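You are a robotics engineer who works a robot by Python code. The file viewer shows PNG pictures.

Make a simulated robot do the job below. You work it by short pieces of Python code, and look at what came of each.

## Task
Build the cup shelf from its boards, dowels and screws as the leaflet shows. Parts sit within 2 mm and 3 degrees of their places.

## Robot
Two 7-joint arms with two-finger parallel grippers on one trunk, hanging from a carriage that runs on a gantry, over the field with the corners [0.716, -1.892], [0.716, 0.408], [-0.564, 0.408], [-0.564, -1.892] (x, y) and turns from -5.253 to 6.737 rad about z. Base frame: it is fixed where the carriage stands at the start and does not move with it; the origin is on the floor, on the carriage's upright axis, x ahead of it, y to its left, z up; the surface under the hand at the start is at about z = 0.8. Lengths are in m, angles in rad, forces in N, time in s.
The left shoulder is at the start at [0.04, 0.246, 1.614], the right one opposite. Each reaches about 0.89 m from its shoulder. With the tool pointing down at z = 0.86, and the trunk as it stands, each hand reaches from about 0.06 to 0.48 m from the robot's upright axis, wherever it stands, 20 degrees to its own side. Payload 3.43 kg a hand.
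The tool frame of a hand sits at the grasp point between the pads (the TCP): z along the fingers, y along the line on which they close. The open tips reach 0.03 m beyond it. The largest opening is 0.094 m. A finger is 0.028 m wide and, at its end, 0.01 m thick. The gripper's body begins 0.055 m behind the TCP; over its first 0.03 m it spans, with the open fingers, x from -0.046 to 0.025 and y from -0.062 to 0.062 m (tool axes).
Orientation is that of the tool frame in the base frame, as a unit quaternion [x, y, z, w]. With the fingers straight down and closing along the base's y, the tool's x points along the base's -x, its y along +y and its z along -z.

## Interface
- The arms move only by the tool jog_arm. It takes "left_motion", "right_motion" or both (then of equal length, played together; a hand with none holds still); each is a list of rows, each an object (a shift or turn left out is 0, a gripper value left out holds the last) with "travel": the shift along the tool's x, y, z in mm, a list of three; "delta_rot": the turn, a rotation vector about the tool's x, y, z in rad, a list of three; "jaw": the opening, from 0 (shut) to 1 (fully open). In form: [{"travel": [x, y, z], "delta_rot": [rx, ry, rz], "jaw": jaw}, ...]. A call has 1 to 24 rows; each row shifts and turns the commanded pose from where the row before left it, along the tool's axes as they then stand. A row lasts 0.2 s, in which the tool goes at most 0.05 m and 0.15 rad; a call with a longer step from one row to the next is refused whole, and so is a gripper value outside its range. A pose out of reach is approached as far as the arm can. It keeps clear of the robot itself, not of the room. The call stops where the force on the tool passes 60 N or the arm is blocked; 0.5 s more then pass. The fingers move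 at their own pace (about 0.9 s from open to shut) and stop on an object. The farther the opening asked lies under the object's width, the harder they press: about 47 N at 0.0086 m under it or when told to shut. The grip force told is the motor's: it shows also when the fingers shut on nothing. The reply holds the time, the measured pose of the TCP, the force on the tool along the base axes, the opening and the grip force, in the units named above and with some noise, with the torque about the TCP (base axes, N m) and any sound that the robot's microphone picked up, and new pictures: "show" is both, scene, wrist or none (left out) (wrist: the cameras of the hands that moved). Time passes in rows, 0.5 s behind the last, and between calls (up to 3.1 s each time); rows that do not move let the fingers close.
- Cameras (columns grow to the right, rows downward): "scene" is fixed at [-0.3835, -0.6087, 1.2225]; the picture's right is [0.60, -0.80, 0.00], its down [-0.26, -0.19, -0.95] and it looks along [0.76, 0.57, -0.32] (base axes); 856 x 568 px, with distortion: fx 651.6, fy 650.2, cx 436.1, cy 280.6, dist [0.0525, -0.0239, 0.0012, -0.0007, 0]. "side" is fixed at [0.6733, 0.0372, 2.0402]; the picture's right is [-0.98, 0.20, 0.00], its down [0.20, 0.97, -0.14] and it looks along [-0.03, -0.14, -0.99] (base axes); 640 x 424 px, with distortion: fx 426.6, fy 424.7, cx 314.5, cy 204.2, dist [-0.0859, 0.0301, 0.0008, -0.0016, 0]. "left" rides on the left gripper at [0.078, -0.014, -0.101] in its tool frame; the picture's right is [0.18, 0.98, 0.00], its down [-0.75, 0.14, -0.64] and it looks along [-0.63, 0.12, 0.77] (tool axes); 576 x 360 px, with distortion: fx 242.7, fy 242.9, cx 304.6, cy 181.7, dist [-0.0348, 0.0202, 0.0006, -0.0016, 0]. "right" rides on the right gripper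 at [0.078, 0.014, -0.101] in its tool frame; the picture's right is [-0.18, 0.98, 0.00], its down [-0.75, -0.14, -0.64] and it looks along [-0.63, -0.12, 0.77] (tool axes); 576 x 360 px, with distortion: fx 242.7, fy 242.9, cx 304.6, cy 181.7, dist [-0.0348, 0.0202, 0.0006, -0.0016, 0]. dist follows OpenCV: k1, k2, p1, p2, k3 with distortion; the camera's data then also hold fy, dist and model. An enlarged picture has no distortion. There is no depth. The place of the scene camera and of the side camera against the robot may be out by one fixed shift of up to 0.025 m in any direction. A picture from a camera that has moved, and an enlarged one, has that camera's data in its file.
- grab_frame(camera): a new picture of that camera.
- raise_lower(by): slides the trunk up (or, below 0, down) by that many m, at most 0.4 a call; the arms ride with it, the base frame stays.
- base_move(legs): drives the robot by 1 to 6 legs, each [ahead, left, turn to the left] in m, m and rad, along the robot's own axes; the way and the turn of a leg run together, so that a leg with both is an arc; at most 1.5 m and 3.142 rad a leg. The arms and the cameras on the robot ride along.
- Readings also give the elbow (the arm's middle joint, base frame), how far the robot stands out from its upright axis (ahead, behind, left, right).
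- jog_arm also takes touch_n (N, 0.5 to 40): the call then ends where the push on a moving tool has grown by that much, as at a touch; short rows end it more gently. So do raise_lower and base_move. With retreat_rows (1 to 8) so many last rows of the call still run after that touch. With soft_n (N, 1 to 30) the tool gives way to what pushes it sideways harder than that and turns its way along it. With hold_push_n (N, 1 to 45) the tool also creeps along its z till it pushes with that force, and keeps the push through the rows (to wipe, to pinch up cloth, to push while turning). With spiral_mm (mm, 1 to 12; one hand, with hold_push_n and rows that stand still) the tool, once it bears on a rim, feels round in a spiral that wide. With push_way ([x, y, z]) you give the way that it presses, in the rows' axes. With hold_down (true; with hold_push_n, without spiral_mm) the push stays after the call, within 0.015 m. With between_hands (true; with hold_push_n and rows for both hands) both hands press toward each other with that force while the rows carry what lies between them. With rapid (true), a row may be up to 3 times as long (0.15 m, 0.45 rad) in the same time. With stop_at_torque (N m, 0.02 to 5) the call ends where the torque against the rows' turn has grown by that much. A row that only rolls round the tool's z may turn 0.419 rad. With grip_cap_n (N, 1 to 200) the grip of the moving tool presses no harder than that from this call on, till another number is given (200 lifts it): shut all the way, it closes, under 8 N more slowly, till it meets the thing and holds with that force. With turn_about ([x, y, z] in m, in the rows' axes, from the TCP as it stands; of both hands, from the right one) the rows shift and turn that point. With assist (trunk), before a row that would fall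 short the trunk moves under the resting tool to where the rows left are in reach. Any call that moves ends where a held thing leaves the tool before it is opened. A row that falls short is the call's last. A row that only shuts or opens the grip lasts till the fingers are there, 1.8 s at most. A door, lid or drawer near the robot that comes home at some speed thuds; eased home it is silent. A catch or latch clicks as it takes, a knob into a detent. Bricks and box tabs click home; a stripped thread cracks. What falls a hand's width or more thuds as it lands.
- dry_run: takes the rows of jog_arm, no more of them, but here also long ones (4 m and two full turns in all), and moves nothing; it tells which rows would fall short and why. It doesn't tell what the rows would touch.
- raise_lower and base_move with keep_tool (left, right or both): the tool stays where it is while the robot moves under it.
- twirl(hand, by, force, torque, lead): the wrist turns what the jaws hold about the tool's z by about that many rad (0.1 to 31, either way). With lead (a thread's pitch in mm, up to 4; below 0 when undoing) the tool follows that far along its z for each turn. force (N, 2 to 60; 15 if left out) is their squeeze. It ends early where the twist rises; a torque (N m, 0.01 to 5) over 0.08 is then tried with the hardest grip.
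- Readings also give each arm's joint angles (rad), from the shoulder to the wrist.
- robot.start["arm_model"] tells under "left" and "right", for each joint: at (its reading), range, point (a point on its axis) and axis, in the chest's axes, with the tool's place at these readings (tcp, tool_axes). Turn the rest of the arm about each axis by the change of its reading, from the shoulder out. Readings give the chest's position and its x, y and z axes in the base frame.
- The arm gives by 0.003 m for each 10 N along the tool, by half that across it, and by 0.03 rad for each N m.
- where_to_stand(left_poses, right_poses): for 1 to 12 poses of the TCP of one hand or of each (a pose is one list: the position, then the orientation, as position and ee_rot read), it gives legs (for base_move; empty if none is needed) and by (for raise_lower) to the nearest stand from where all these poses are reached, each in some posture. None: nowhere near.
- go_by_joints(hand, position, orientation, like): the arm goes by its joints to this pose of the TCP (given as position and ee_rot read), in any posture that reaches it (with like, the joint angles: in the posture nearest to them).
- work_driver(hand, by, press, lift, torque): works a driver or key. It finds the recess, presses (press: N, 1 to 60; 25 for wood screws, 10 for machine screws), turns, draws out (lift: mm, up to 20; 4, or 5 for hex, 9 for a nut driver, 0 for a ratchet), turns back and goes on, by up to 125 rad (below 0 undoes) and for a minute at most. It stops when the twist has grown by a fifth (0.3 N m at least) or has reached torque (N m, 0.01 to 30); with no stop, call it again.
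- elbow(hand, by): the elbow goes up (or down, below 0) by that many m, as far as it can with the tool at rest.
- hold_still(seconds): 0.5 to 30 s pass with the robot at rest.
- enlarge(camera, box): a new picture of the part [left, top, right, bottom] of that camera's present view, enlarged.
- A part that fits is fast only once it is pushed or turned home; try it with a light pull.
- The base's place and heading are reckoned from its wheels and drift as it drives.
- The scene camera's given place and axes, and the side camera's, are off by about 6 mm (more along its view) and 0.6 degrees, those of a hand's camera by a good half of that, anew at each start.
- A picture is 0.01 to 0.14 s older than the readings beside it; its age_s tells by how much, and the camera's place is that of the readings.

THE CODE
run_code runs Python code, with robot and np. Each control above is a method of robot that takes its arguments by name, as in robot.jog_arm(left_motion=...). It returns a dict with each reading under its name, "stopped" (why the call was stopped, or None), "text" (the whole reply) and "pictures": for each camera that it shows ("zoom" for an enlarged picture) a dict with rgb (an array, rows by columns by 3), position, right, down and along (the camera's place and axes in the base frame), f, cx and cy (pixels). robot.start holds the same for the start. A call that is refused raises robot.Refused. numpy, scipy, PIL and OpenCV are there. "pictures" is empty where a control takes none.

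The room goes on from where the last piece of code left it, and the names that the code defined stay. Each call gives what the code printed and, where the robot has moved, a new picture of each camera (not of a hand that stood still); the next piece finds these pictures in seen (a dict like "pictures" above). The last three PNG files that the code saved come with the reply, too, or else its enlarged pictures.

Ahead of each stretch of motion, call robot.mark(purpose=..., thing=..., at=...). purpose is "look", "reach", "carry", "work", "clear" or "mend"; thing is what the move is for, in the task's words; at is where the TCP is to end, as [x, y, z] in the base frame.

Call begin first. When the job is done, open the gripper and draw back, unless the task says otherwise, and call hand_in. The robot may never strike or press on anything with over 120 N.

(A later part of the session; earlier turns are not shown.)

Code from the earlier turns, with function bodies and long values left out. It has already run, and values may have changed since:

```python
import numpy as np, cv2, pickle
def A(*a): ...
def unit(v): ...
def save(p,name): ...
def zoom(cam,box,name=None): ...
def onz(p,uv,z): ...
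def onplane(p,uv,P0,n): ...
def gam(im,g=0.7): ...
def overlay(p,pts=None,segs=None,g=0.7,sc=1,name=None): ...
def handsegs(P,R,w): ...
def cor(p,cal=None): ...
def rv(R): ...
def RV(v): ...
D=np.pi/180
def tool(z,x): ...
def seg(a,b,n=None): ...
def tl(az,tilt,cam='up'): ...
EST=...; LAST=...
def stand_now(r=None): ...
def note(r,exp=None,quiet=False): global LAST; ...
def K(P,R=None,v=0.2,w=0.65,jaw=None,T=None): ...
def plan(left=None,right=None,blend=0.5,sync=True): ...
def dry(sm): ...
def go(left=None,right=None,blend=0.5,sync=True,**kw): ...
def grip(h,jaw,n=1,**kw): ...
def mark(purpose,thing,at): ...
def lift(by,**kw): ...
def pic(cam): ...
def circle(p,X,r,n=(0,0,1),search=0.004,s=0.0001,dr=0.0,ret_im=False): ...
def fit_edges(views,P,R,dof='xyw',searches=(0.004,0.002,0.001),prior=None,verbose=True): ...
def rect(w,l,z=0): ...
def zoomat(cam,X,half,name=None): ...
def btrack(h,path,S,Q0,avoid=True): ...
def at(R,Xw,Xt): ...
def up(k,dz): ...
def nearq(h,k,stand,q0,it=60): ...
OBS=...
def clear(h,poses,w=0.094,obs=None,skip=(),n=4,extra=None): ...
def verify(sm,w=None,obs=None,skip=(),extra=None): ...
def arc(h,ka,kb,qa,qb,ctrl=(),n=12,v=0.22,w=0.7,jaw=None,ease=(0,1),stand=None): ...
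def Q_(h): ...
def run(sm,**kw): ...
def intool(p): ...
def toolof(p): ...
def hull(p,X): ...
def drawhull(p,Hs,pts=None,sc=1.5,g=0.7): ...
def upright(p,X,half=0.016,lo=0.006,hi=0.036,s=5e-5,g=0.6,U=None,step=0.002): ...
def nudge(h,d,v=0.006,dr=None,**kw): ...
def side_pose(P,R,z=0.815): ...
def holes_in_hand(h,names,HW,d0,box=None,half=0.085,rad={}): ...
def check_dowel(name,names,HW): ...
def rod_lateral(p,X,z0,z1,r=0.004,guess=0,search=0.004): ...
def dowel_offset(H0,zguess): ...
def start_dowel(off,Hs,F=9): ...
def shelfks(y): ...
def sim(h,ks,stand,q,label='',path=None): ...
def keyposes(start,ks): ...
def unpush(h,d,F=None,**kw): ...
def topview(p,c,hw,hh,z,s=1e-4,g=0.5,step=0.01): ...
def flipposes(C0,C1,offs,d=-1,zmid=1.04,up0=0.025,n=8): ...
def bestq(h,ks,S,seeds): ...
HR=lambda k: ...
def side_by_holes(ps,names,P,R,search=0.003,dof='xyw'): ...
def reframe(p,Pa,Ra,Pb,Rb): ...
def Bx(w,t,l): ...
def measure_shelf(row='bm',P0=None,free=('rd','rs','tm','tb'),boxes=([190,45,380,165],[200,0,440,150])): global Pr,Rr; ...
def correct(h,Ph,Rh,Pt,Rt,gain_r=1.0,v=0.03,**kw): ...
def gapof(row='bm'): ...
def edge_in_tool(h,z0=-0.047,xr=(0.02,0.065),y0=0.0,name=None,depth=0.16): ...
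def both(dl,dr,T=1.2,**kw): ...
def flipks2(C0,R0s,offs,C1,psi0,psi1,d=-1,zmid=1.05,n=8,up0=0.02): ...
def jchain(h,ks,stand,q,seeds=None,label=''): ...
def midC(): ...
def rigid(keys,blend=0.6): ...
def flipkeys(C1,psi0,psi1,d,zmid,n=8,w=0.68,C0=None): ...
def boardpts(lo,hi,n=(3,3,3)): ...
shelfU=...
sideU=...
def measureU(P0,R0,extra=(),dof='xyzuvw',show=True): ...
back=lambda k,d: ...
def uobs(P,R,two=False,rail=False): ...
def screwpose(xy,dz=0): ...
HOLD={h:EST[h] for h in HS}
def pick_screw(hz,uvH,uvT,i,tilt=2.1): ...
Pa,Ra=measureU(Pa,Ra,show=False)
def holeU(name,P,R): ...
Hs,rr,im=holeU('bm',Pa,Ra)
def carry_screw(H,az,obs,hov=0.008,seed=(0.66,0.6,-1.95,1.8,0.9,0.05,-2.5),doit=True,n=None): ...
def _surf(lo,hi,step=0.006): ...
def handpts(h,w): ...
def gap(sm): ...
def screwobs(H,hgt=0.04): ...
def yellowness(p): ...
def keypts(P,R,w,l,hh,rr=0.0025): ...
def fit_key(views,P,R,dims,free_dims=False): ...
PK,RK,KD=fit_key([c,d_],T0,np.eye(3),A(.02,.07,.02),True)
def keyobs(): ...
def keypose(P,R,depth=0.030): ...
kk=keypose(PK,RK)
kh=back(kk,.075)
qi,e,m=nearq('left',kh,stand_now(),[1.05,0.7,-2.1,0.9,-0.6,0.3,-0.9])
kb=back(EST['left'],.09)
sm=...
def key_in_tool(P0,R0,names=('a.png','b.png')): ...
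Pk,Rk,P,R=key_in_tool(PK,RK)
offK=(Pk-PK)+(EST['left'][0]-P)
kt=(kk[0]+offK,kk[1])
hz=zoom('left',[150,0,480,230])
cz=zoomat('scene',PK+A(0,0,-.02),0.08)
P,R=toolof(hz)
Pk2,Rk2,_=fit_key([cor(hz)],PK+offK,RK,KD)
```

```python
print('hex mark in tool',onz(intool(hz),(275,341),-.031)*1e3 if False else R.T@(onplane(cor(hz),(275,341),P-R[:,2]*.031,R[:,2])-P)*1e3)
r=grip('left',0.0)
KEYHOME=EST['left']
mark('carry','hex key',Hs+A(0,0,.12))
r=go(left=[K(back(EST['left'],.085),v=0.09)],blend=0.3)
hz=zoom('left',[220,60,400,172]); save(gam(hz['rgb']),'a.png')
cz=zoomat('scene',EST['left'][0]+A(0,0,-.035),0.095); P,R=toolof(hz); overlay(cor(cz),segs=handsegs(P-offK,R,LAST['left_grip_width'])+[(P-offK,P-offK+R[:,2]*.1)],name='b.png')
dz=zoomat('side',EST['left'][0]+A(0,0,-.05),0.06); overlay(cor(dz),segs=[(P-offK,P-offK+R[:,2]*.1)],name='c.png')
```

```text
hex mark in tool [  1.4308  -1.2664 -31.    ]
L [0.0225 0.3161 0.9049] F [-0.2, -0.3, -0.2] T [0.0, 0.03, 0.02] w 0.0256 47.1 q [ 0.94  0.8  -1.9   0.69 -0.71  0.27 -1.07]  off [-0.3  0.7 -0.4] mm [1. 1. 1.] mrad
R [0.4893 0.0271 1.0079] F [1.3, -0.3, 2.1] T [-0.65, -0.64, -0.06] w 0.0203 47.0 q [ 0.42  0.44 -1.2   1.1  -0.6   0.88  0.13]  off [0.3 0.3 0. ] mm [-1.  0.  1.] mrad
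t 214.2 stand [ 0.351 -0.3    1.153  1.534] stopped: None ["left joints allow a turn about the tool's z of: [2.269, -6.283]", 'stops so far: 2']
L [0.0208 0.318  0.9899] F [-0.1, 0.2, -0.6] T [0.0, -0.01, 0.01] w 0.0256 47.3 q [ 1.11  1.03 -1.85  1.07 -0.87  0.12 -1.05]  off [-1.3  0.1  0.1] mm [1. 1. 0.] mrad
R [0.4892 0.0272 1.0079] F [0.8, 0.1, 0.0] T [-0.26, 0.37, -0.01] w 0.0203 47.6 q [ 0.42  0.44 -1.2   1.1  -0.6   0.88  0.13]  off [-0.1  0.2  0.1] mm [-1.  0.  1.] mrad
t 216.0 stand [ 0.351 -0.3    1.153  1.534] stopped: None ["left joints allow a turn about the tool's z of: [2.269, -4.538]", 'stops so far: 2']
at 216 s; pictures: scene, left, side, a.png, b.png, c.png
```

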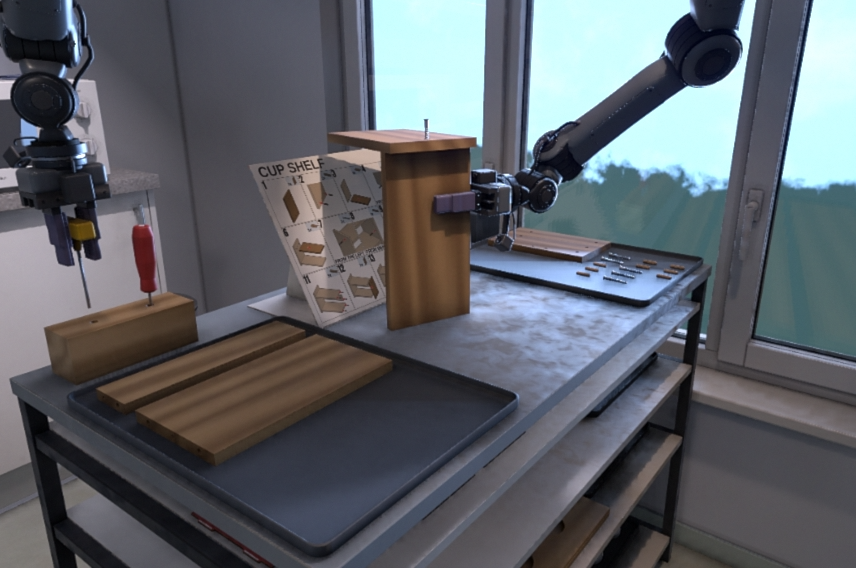

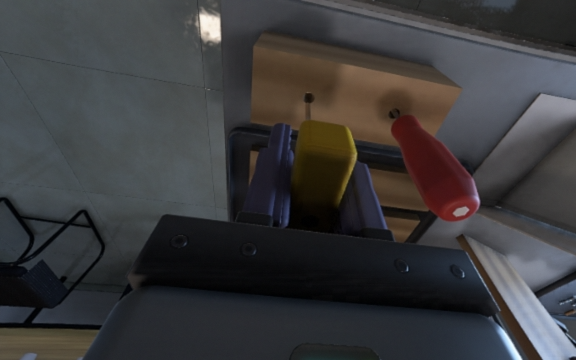

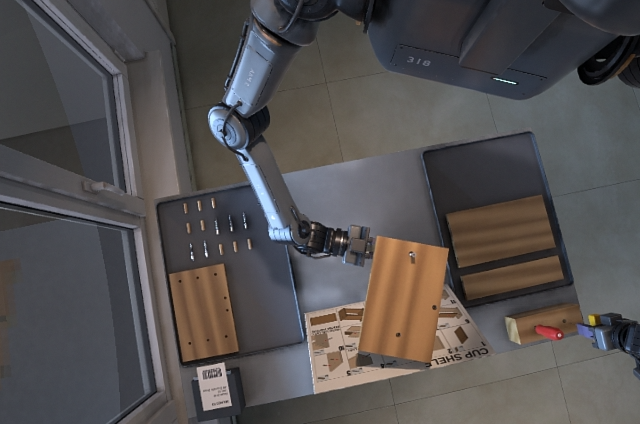

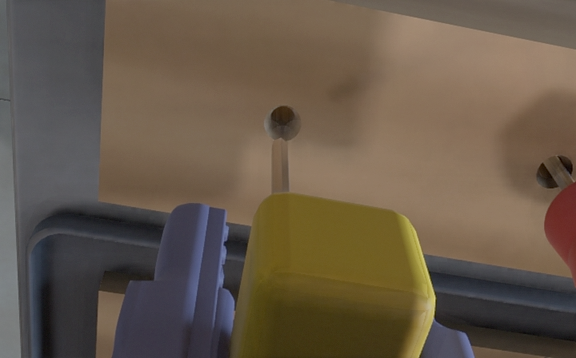

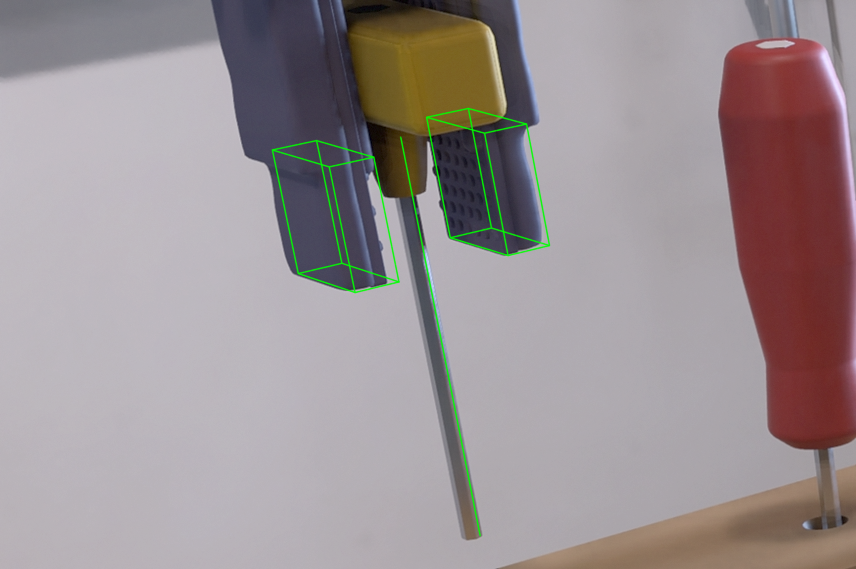

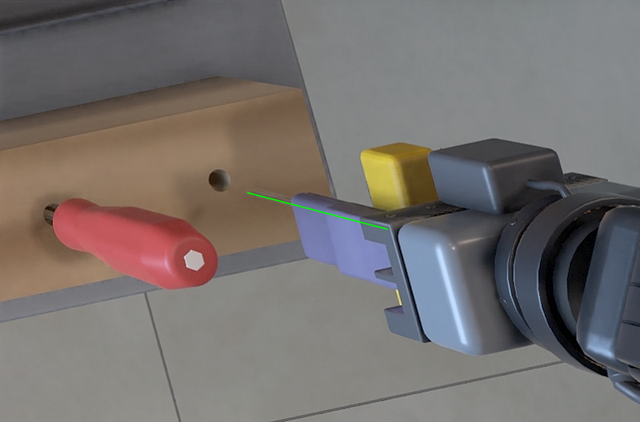

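```python
qh_=cor(hz); P,R=toolof(hz)
Xs=onplane(cor(cz),(472,539),P-offK,np.cross([0,0,1],unit(np.cross(P-cor(cz)['position'],[0,0,1])))); print('tip by scene',R.T@(Xs-P+offK)*1e3)
KT=R.T@(onplane(qh_,(280,138.5),P+R[:,2]*.1005,R[:,2])-P); print('tip rim by hand cam',KT*1e3)
KT=KT-A(.002,0,0)
def screw_head(H,hgt=0.031,save_=True):
    """the top of a screw that stands in the hole H"""
    sz=zoomat('side',H+A(0,0,hgt),0.05); C,rr,im=circle(sz,H+A(0,0,hgt),0.0049,search=0.005,ret_im=True)
    cz=zoomat('scene',H+A(0,0,.025),0.05); im2,U=upright(cz,C-A(0,0,hgt),half=.012,hi=hgt+.008,lo=.004,s=8e-5)
    lat,U,w=rod_lateral(cz,C,-.013,-.004,r=.0035)
    print('head',C,'shank lateral',round(lat*1e3,2),'width',round(w*1e3,2))
    if save_: save(im,'b.png'); save(im2,'a.png')
    return C
Pa,Ra=measureU(Pa,Ra,show=False); Hs=Pa+Ra@A(0,-.0995,0)+A(.0003,-.0005,0)
HD=screw_head(Hs); print('lean mm',(HD-Hs)*1e3)
def keyload(): return np.linspace(A(0,0,.03),A(0,0,.1005),8)
kd_=at(tl(120,0,'up'),HD+A(0,0,.012),KT)
qi,e,m=nearq('left',kd_,stand_now(),[1.85,0.25,-1.98,2.0,-1.15,0.1,0.0]); print(qi,e,m)
P0=EST['left'][0]
ks=arc('left',EST['left'],up(kd_,.02),Q_('left'),qi,ctrl=[P0+A(0,-.03,.17),A(.2,.12,1.30),kd_[0]+A(-.08,0,.03)],w=0.7)+[K(kd_,v=0.05)]
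sm=plan(left=ks); verify(sm,obs={**uobs(Pa,Ra),**screwobs(Hs,.031)},extra={'left':keyload()}); print(dry(sm))
```

```text
tip by scene [  2.0435  -1.0553 101.0146]
tip rim by hand cam [  1.0842  -0.3825 100.5   ]
fit [0.4958 0.1332 1.1114] rpy [ -1.32  -0.04 -21.93] n 393 inl 0.88 med px 0.3
foot [0.4561 0.0342 0.7993]
head [0.4613 0.0426 1.1447] shank lateral -1.15 width 6.5
lean mm [ 2.4  2.1 31. ]
[ 1.945   0.24   -1.9997  2.0917 -1.1049  0.1554  1.1797] 2.5631029003820635e-10 0.3611504489067905
left 20 rows; margin 0.11 at 12 q end [ 1.83  0.28 -1.88  2.08 -1.25  0.11  1.15] elbow z min 1.44
     [(0.012, 'load', 'screw', 19), (0.0297, 'load', 'block', 0), (0.0382, 'load', 'red', 3), (0.0421, 'tips', 'red', 1)]
every row is in reach
at 216 s; pictures: scene, side, b.png, a.png
```

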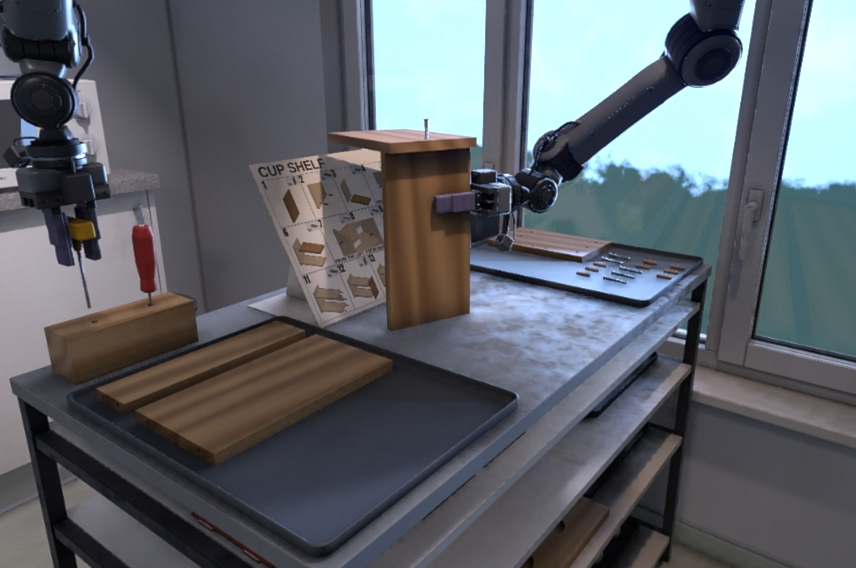

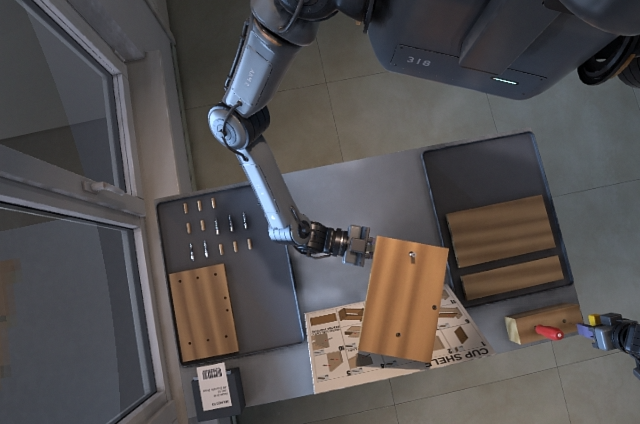

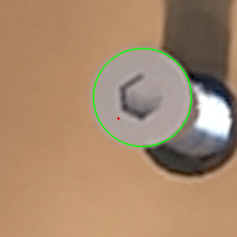

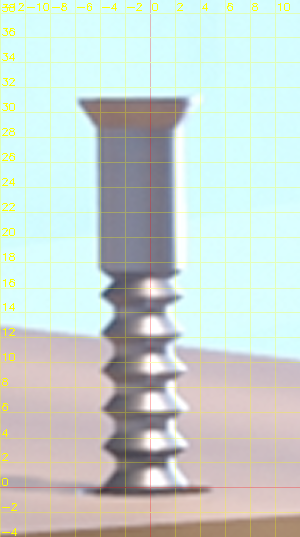

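```python
KT=A(0,-.0004,.1005)
HD=HD+unit(np.cross(HD-cor(pic('scene'))['position'],[0,0,1]))*-.0005
nrm=unit(Ra[:,2]+0.3*(unit(HD-Hs+Ra[:,2]*.019)-Ra[:,2])); print(nrm)
Rd=RV(np.cross([0,0,1],nrm))@tl(110,0,'up')
kd_=at(Rd,HD+nrm*.012,KT)
qi,e,m=nearq('left',kd_,stand_now(),[1.85,0.25,-1.98,2.0,-1.15,0.1,1.0])
ks=arc('left',EST['left'],up(kd_,.02),Q_('left'),qi,ctrl=[P0+A(0,-.03,.19),A(.22,.28,1.30),kd_[0]+A(-.06,.08,.03)],w=0.7)+[K(kd_,v=0.05)]
sm=plan(left=ks); verify(sm,obs={**uobs(Pa,Ra),**screwobs(Hs,.031)},extra={'left':keyload()})
c=clear('left',sm['left'][0][:-3],.026,{**uobs(Pa,Ra),**screwobs(Hs,.031)},extra=keyload()); assert c[0][0]>0.015,c
mark('carry','hex key',kd_[0]-nrm*.007)
r=run(sm)
hz=zoom('left',[260,65,356,125]); save(gam(hz['rgb']),'a.png')
cz=zoomat('scene',HD+A(0,0,.01),0.05); im,U=upright(cz,HD,half=.014,hi=.03,lo=.012,s=7e-5); save(im,'b.png')
```

```text
[0.0191 0.0326 0.9993]
left 20 rows; margin 0.11 at 10 q end [ 1.83  0.28 -1.89  2.04 -1.24  0.15  0.94] elbow z min 1.44
     [(0.012, 'load', 'screw', 19), (0.0269, 'load', 'red', 3), (0.0301, 'load', 'block', 0), (0.0418, 'tips', 'red', 1)]
L [0.462  0.0434 1.2584] F [-0.2, 0.1, -2.1] T [0.0, 0.0, -0.03] w 0.0256 47.2 q [ 1.87  0.28 -1.91  2.06 -1.21  0.18  0.95]  off [-1.6 -3.4  1.3] mm [-6. -2. -4.] mrad
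R [0.4892 0.0266 1.0081] F [0.2, 0.6, 0.7] T [-0.27, 0.44, -0.01] w 0.0203 46.6 q [ 0.42  0.45 -1.2   1.11 -0.6   0.87  0.14]  off [-0.  -1.2  0.3] mm [-1.  2.  2.] mrad
t 220.4 stand [ 0.351 -0.3    1.153  1.533] stopped: None ["left joints allow a turn about the tool's z of: [4.189, -2.094]", 'stops so far: 2']
at 220 s; pictures: scene, right, left, side, a.png, b.png
```

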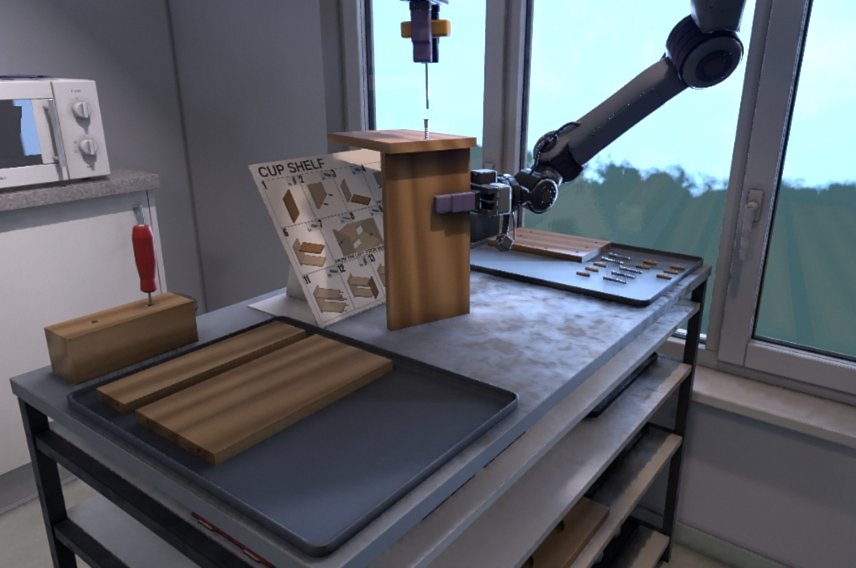

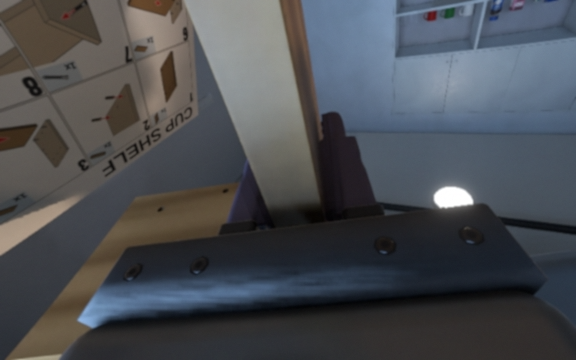

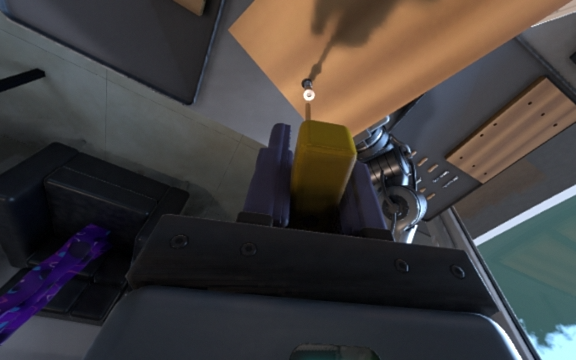

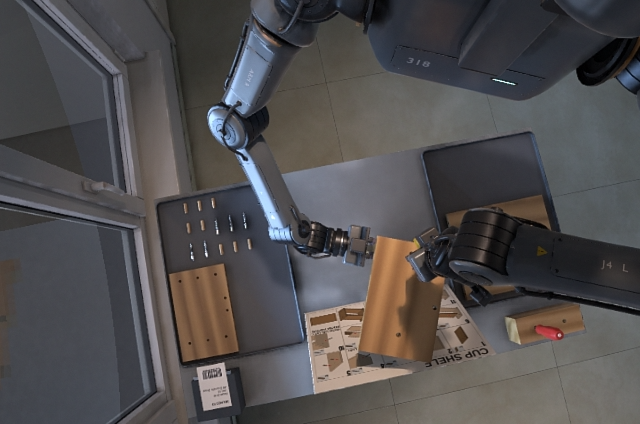

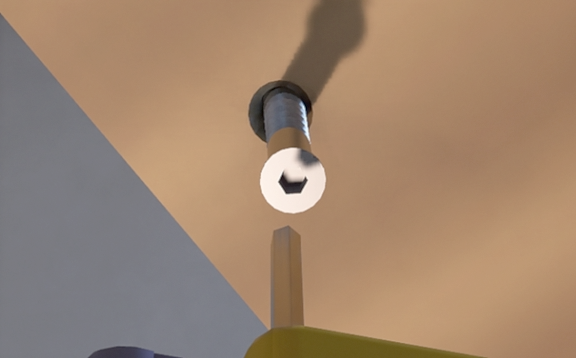

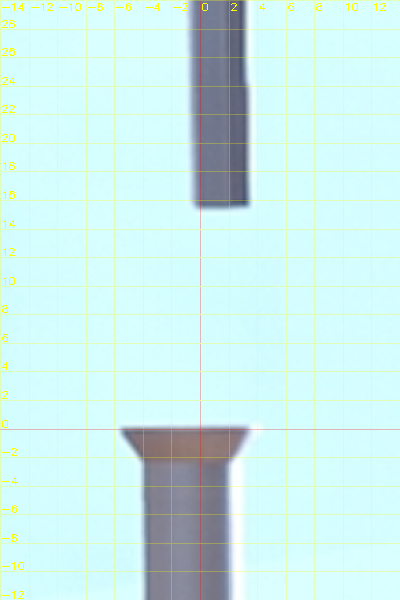

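```python
P,R=toolof(hz); q=cor(hz)
def intool_at(p,uv,z):
    P,R=toolof(p); return R.T@(onplane(cor(p),uv,P+R[:,2]*z,R[:,2])-P)
Ht=intool_at(hz,(293,181),.1005+.0155); Kt=intool_at(hz,(288,226.5),.1005)-A(.0023,0,0); print(Ht*1e3,Kt*1e3)
dv=R@(Ht-Kt); print('head - tip',dv*1e3,'lateral',dv@U*1e3)
dv=dv+U*0.5*(-.0023-dv@U)
Pn=EST['left'][0]+dv+nrm*.005
r=go(left=[K(Pn,Rd,v=0.015,w=0.05)],blend=0.3,check=False)
hz=zoom('left',[260,65,356,125]); save(gam(hz['rgb']),'a.png')
cz=zoomat('scene',HD+A(0,0,.01),0.05); im,U=upright(cz,HD,half=.014,hi=.03,lo=.012,s=7e-5); save(im,'b.png')
```

```text
[  2.0933   0.6256 116.    ] [ -1.2381  -0.0494 100.5   ]
head - tip [ -0.7398   2.765  -15.608 ] lateral -2.6361999005802788
L [0.4605 0.0476 1.249 ] F [-0.1, 0.1, -0.6] T [0.02, -0.01, 0.0] w 0.0256 47.5 q [ 1.85  0.27 -1.92  2.04 -1.2   0.15  0.95]  off [-1.   1.4  1.2] mm [3. 4. 3.] mrad
R [0.4895 0.0262 1.0081] F [2.7, 0.2, -0.4] T [-0.21, 0.37, -0.07] w 0.0203 46.6 q [ 0.42  0.45 -1.2   1.11 -0.6   0.88  0.14]  off [ 0.5 -0.9  0. ] mm [-0.  4.  1.] mrad
t 222.0 stand [ 0.351 -0.3    1.153  1.533] stopped: None ["left joints allow a turn about the tool's z of: [4.189, -2.094]", 'stops so far: 2']
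at 222 s; pictures: scene, right, left, side, a.png, b.png
```

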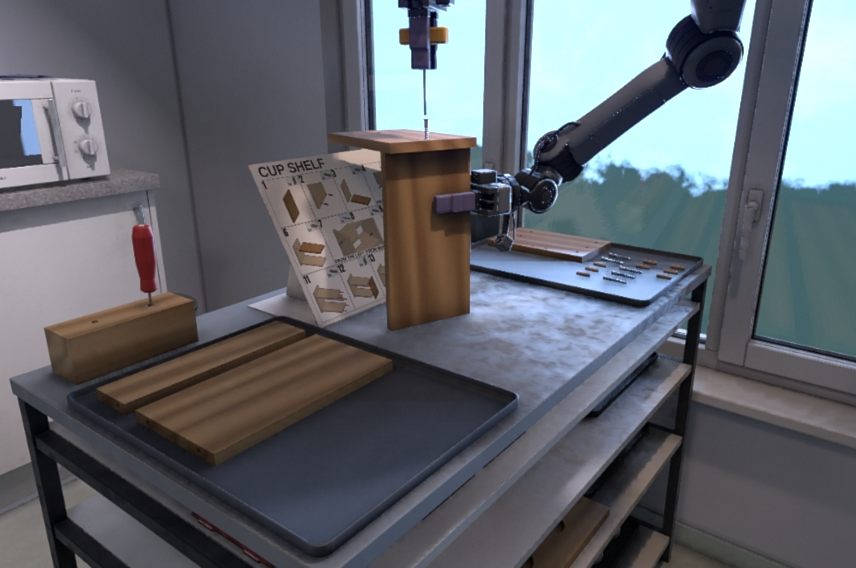

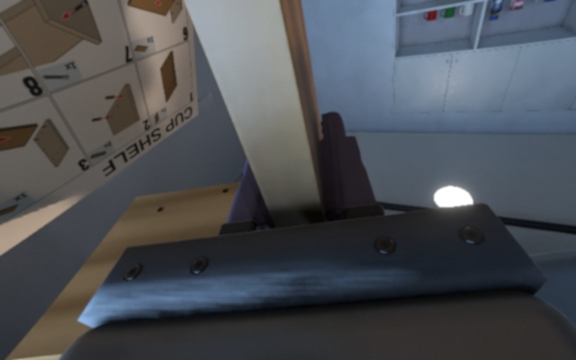

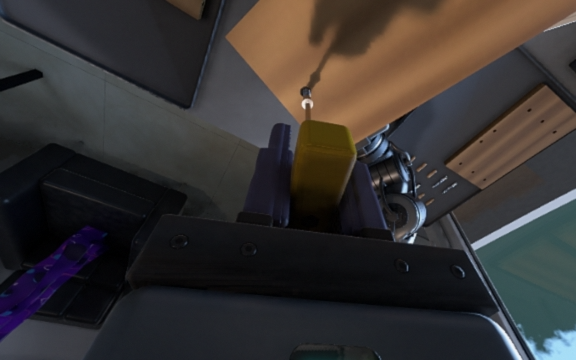

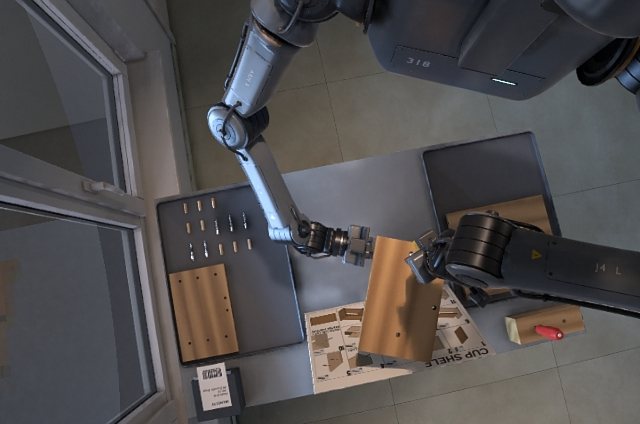

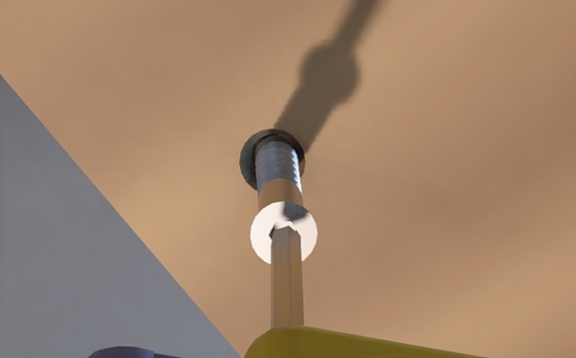

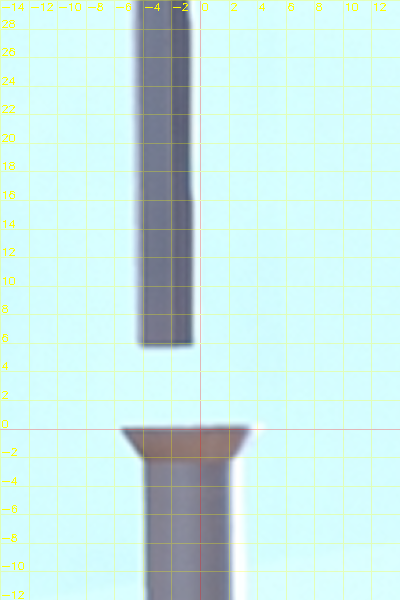

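```python
Ht=intool_at(hz,(283.5,234),.1005+.0058); print((Ht-Kt)*1e3)
dv=EST['left'][1]@((Ht-Kt)*A(1,1,0)); dv=dv+U*0.5*(.0016-dv@U); print(dv)
r=nudge('left',dv*0.9,v=0.005,quiet=True)
cz=zoomat('scene',HD+A(0,0,.01),0.05); lk,U,w=rod_lateral(cz,HD,.007,.013,r=.0022); ls,U,w2=rod_lateral(cz,HD,-.010,-.004,r=.0035); print(lk,w,ls,w2)
assert abs(lk-ls)<0.0012
mark('work','screw',EST['left'][0]-nrm*.039)
r=note(robot.work_driver(hand='left',by=80,press=25,lift=5,torque=2.0))
hz=zoom('left',[240,55,384,145]); save(gam(hz['rgb']),'a.png')
cz=zoomat('scene',Hs+A(0,0,.02),0.05); im,U=upright(cz,Hs,half=.02,hi=.045,lo=.006,s=8e-5); save(im,'b.png')
```

```text
[-1.25    0.0359  5.8   ]
[ 0.0006 -0.0013  0.    ]
-0.0007500000000000007 0.0039000000000000003 -0.0006499999999999995 0.006500000000000001
L [0.4576 0.043  1.24  ] F [0.1, 0.7, 0.1] T [-0.02, 0.0, 0.0] w 0.0256 47.0 q [ 2.08  0.15 -2.2   2.09 -0.86  0.23 -2.4 ] 
R [0.4896 0.026  1.008 ] F [0.9, -0.6, 0.2] T [-0.3, 0.34, -0.02] w 0.0203 47.1 q [ 0.42  0.45 -1.2   1.12 -0.6   0.87  0.14] 
t 285.7 stand [ 0.352 -0.299  1.153  1.53 ] stopped: None ['stops so far: 2', 'turned: 16.301']
at 286 s; pictures: scene, left, side, a.png, b.png
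```

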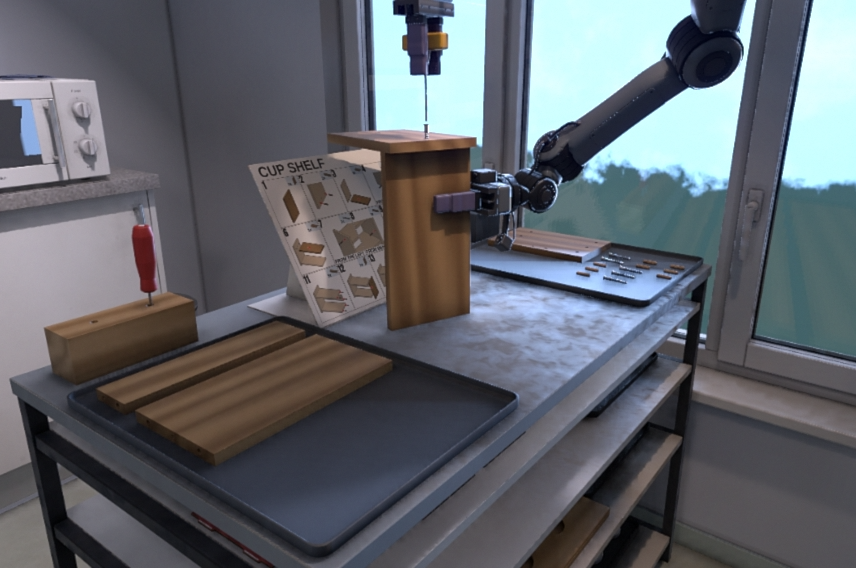

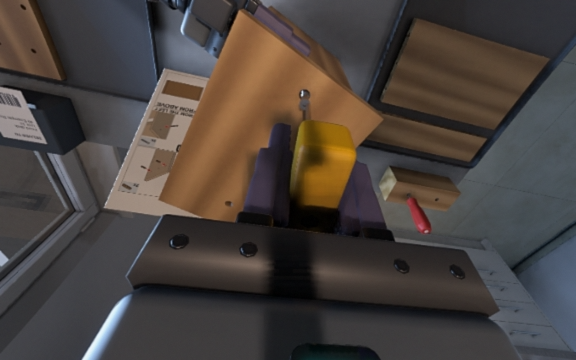

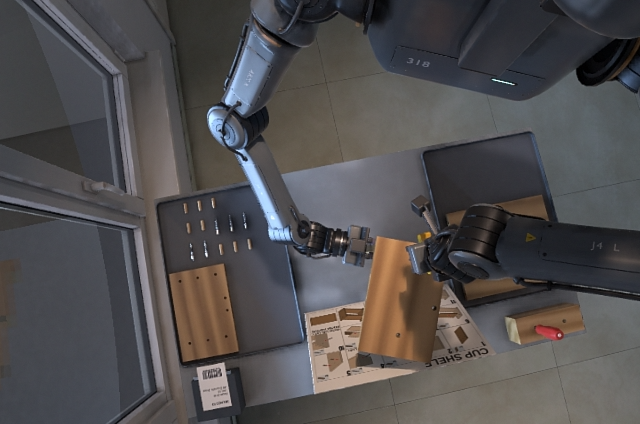

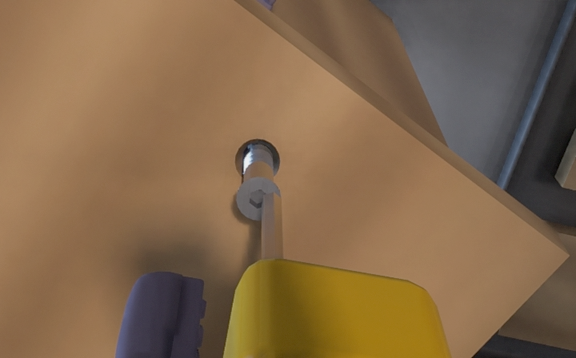

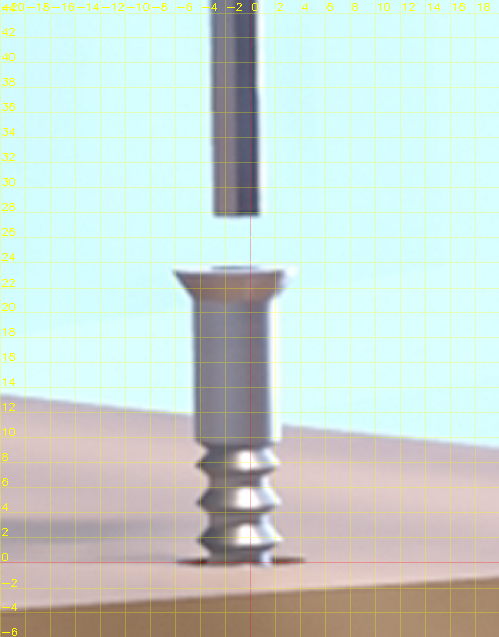

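```python
print(r['text']); 
def tip_head(hgt,H,n,show=True):
    """where the head (hgt over the hole H) lies from the key's tip, in base axes"""
    hz=zoom('left',[255,62,351,122]); P,R=toolof(hz)
    cz=zoomat('scene',H+A(0,0,.02),0.05)
    tz=(P+R@KT)[2]+DZK; gapz=tz-(H[2]+hgt)
    X0=P+R@KT-n*gapz
    C,rr,im=circle(hz,X0,0.00495,n=n,search=0.005,ret_im=True)
    dv=C-(P+R@KT); lk,U,w=rod_lateral(cz,H,tz-H[2]+.002,tz-H[2]+.009,r=.0021,search=.006)
    im2,U=upright(cz,H,half=.014,hi=.04,lo=.006,s=1e-4)
    print('gap',round(gapz*1e3,1),'head-tip',dv*1e3,'lateral',round(dv@U*1e3,2),'key lateral from hole',round(lk*1e3,2),'lean deg',np.round(np.degrees(np.cross(n,-R[:,2])),2))
    if show:
        a=cv2.resize(im,(460,460)); b=gam(hz['rgb']); b=cv2.resize(b,(736,460)); save(np.hstack([a,b,cv2.resize(im2,(280,460))]),'a.png')
    return dv
KT=A(-.0012,-.0001,.1005)
P,R=EST['left']; DZK=(Hs[2]+.0277)-(P+R@KT)[2]; print(DZK)
Pa,Ra=fit_edges([(zoomat('side',Pa,0.23),[rect(.16,.25)[i] for i in (1,2)]),(zoomat('scene',Pa+Ra@A(0,-.06,-.15),0.28),shelfU+sideU)],Pa,Ra,dof='xyzuvw',searches=(0.004,0.002,0.0015)); nrm=Ra[:,2]
HGT=.0232; dv=tip_head(HGT,Hs,nrm)
```

```text
time: 285.7
left_position: [0.4576, 0.043, 1.24]
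left_ee_rot: [0.724, -0.69, 0.005, 0.018]
left_wrist_force: [0.1, 0.7, 0.1]
left_wrist_torque: [-0.02, 0.0, 0.0]
left_grip_width: 0.0256
left_grip_force: 47.0
left_joint angles: [2.079, 0.152, -2.197, 2.094, -0.86, 0.227, -2.395]
left_elbow: [0.241, 0.126, 1.6796]
right_position: [0.4896, 0.026, 1.008]
right_ee_rot: [-0.692, 0.139, 0.697, 0.127]
right_wrist_force: [0.9, -0.6, 0.2]
right_wrist_torque: [-0.3, 0.34, -0.02]
right_grip_width: 0.0203
right_grip_force: 47.1
right_joint angles: [0.419, 0.454, -1.196, 1.115, -0.595, 0.874, 0.138]
right_elbow: [0.7631, -0.2803, 1.2471]
trunk travel left (down, up): [-0.686, 0.095]
robot x, y, heading: [0.3522, -0.2976, 1.159]
stands out: [0.415, 0.094, 0.352, 0.45]
chest position: [0.3519, -0.2993, 1.5304]
chest axes: [[0.4057, 0.914, -0.0002], [-0.914, 0.4057, -0.0001], [0.0, 0.0002, 1.0]]
stops so far: 2
turned: 16.301
0.0018911273051516186
fit [0.4967 0.1345 1.1108] rpy [ -1.61  -0.02 -21.89] n 332 inl 0.97 med px 0.24
gap 4.3 head-tip [ 2.1552  1.4857 -4.3974] lateral 0.15 key lateral from hole -1.22 lean deg [-0.35  0.25 -0.  ]
at 286 s; pictures: a.png
```

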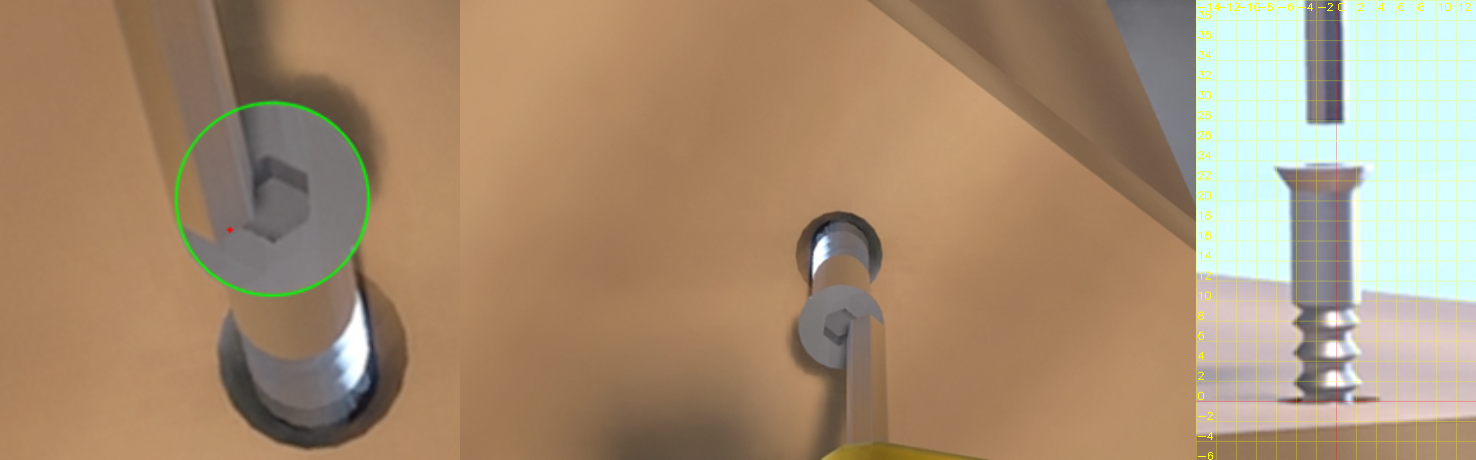

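```python
def aim(dv,n,gap=0.005):
    P,R=EST['left']; Rn=RV(np.cross(-R[:,2],n))@R; tip=P+R@KT+dv+n*gap
    return go(left=[K(at(Rn,tip,KT),v=0.008,w=0.06)],blend=0.2,check=False,quiet=True)
def drive_screw(H,n,press=25,torque=2.0,by=80):
    global HGT
    mark('work','screw',EST['left'][0]-n*(HGT+.008))
    r=note(robot.work_driver(hand='left',by=by,press=press,lift=5,torque=torque))
    HGT-=r['turned']*.003/(2*np.pi); print('head should stand',round(HGT*1e3,1),'mm'); return r
aim(dv,nrm); dv=tip_head(HGT,Hs,nrm,show=False); assert np.linalg.norm(dv[:2])<0.0016
r=drive_screw(Hs,nrm)
dv=tip_head(HGT,Hs,nrm)
```

```text
gap 5.5 head-tip [-1.6556 -0.5432 -5.4325] lateral -0.59 key lateral from hole -0.77 lean deg [-0.08 -0.07  0.  ]
Traceback (most recent call last):
  File "code144", line 9, in <module>
    aim(dv,nrm); dv=tip_head(HGT,Hs,nrm,show=False); assert np.linalg.norm(dv[:2])<0.0016
                                                            ^^^^^^^^^^^^^^^^^^^^^^^^^^^^^
AssertionError
at 287 s; pictures: scene, side, 484_zoom.png, 486_zoom.png
```

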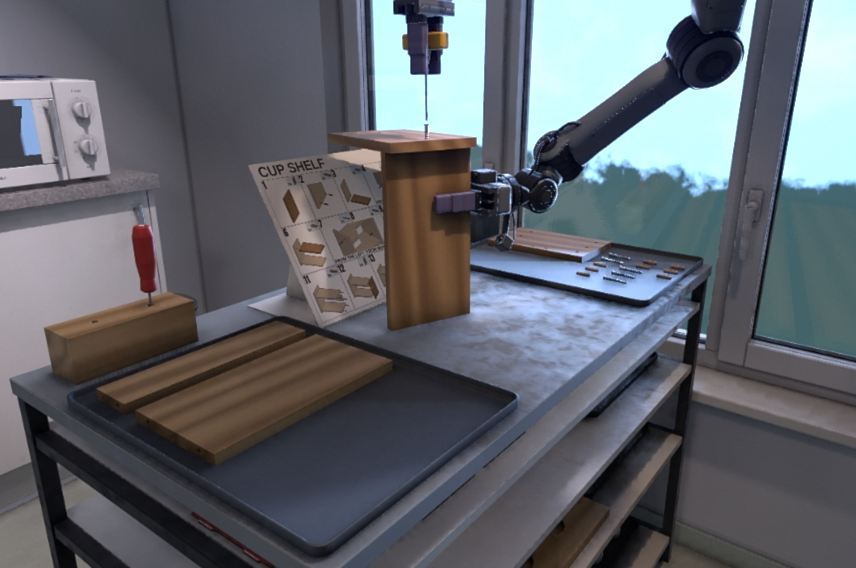

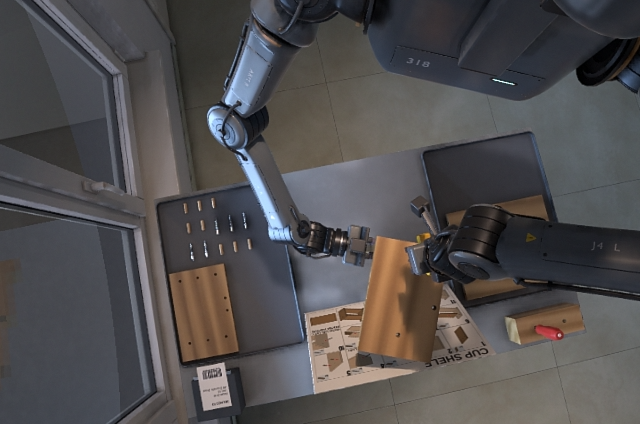

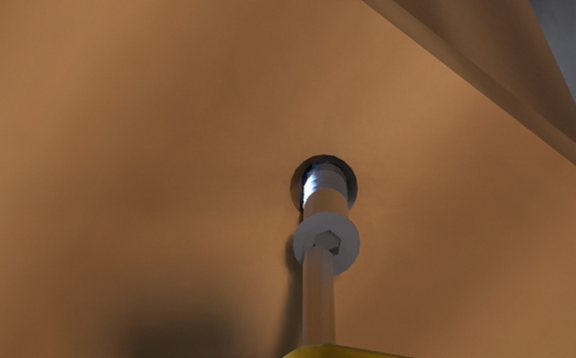

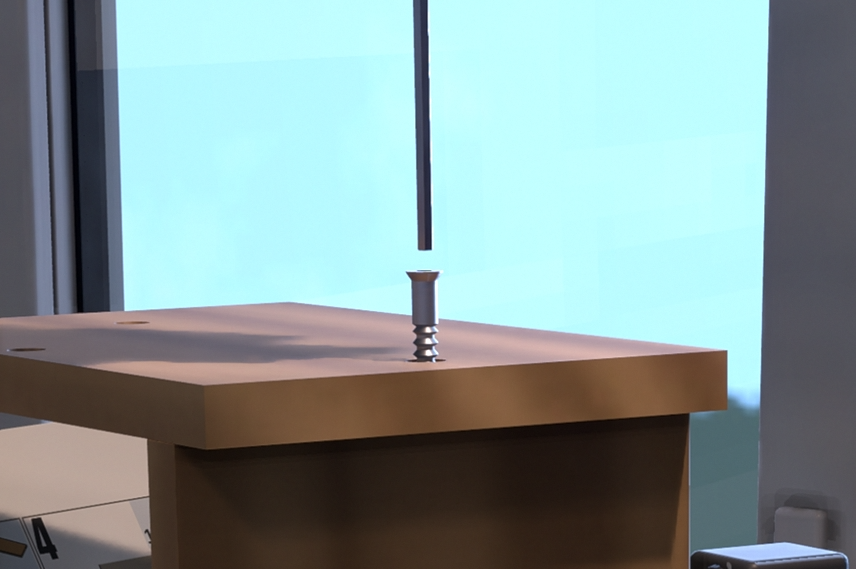

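```python
nudge('left',dv*A(.6,.6,0),v=0.005,quiet=True); dv=tip_head(HGT,Hs,nrm,show=False); assert np.linalg.norm(dv[:2])<0.0018
r=drive_screw(Hs,nrm)
dv=tip_head(HGT,Hs,nrm)
```

```text
gap 5.5 head-tip [-0.2565 -0.4453 -5.5263] lateral 0.19 key lateral from hole -1.42 lean deg [-0.05 -0.27  0.01]
L [0.4603 0.0443 1.2362] F [0.1, 0.3, -1.3] T [0.01, 0.01, -0.01] w 0.0256 47.3 q [ 2.11  0.12 -2.24  2.08 -0.81  0.25 -2.53] 
R [0.4897 0.0259 1.0079] F [2.2, -0.2, -0.2] T [-0.32, 0.29, -0.09] w 0.0203 46.9 q [ 0.42  0.46 -1.19  1.13 -0.6   0.87  0.14] 
t 341.6 stand [ 0.352 -0.3    1.153  1.527] stopped: None ['stops so far: 2', 'turned: 13.107']
head should stand 16.9 mm
gap 5.8 head-tip [ 0.0402  0.1464 -5.8548] lateral -0.09 key lateral from hole -1.62 lean deg [-0.62  0.41 -0.  ]
at 342 s; pictures: scene, right, left, side, a.png
```

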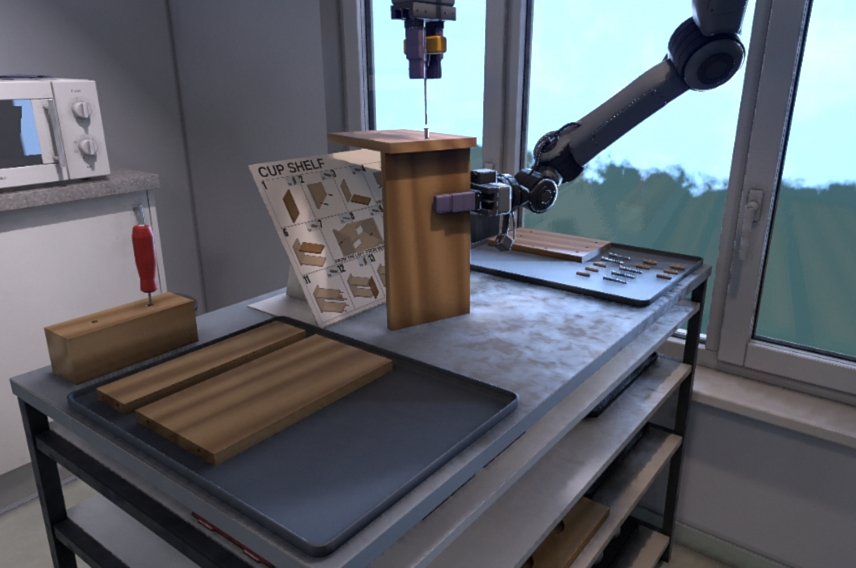

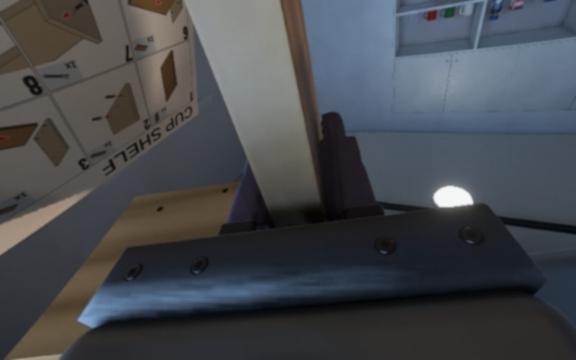

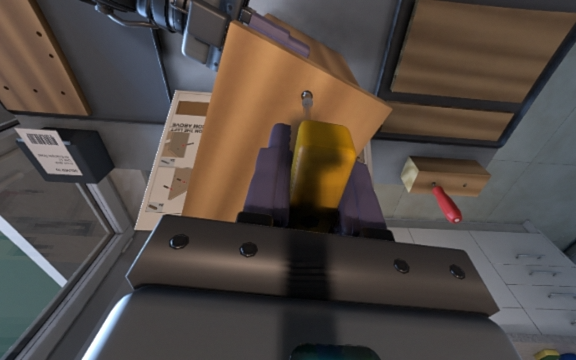

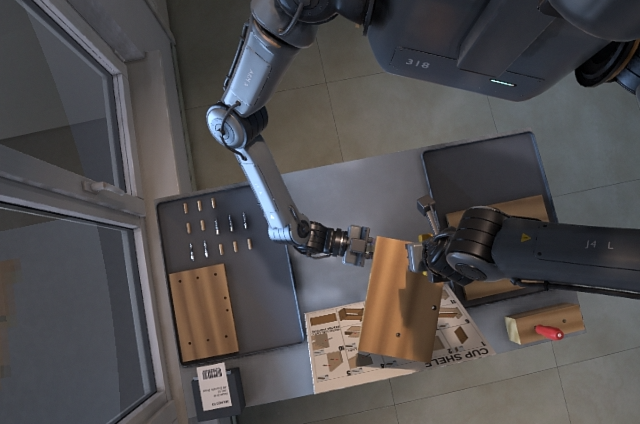

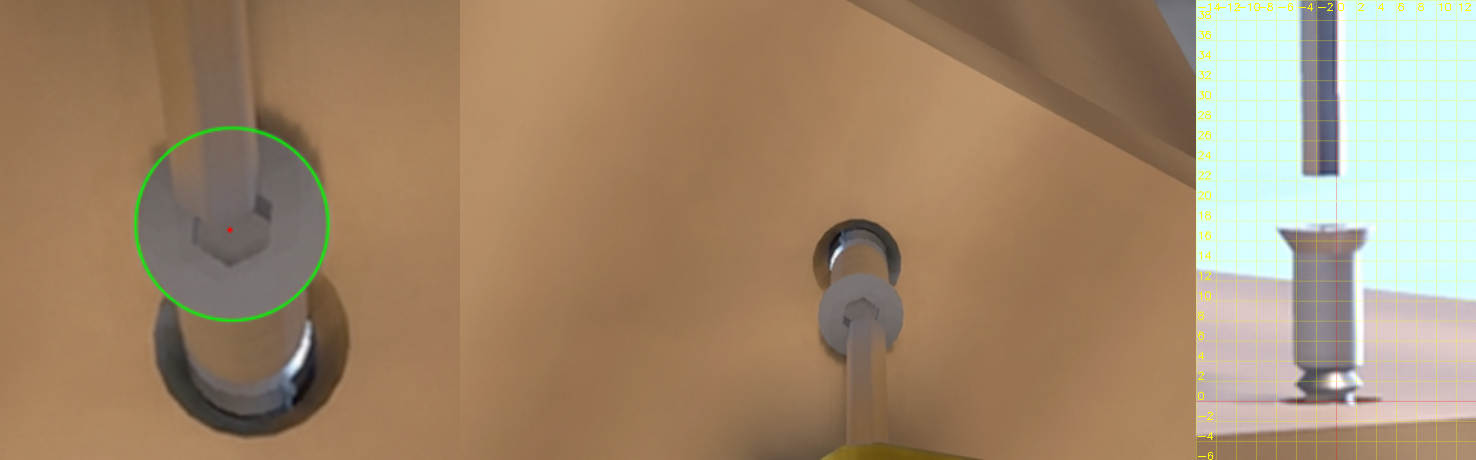

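```python
def more(H,n,calls=1,**kw):
    global dv
    for i in range(calls):
        P,R=EST['left']; lean=np.linalg.norm(np.cross(n,-R[:,2]))
        if np.linalg.norm(dv[:2])>0.0015 or lean>1.2*D or not 0.0032<-dv[2]<0.009:
            aim(dv*A(.7,.7,1),n); dv=tip_head(HGT,H,n,show=False)
            if np.linalg.norm(dv[:2])>0.0017: nudge('left',dv*A(.6,.6,0),v=0.005,quiet=True); dv=tip_head(HGT,H,n,show=False)
            assert np.linalg.norm(dv[:2])<0.002
        r=drive_screw(H,n,**kw); dv=tip_head(max(HGT,0),H,n)
        extra=[l for l in r['text'].split('\n')[-4:] if not l.startswith(('stops so far','turned','chest'))]
        if r['stopped'] or extra or r['turned']<8: print('ENDED',extra); break
    return r
r=more(Hs,nrm,2)
```

```text
L [0.4599 0.0461 1.2275] F [-0.3, 0.4, -1.0] T [0.03, 0.03, 0.01] w 0.0256 47.0 q [ 1.78  0.26 -1.92  2.03 -1.23  0.09  0.94] 
R [0.4897 0.0259 1.0079] F [0.9, -0.4, 1.0] T [-0.29, 0.36, 0.03] w 0.0203 46.7 q [ 0.42  0.45 -1.19  1.12 -0.6   0.87  0.14] 
t 404.4 stand [ 0.352 -0.299  1.153  1.531] stopped: the bit has found no recess ['stops so far: 2', 'turned: 4.171', 'stopped: the bit has found no recess']
head should stand 15.0 mm
gap 1.4 head-tip [ 1.2861 -3.1366 -1.3675] lateral 3.27 key lateral from hole -3.32 lean deg [ 0.52  0.76 -0.03]
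ENDED ['stopped: the bit has found no recess']
at 404 s; pictures: scene, left, side, a.png
```

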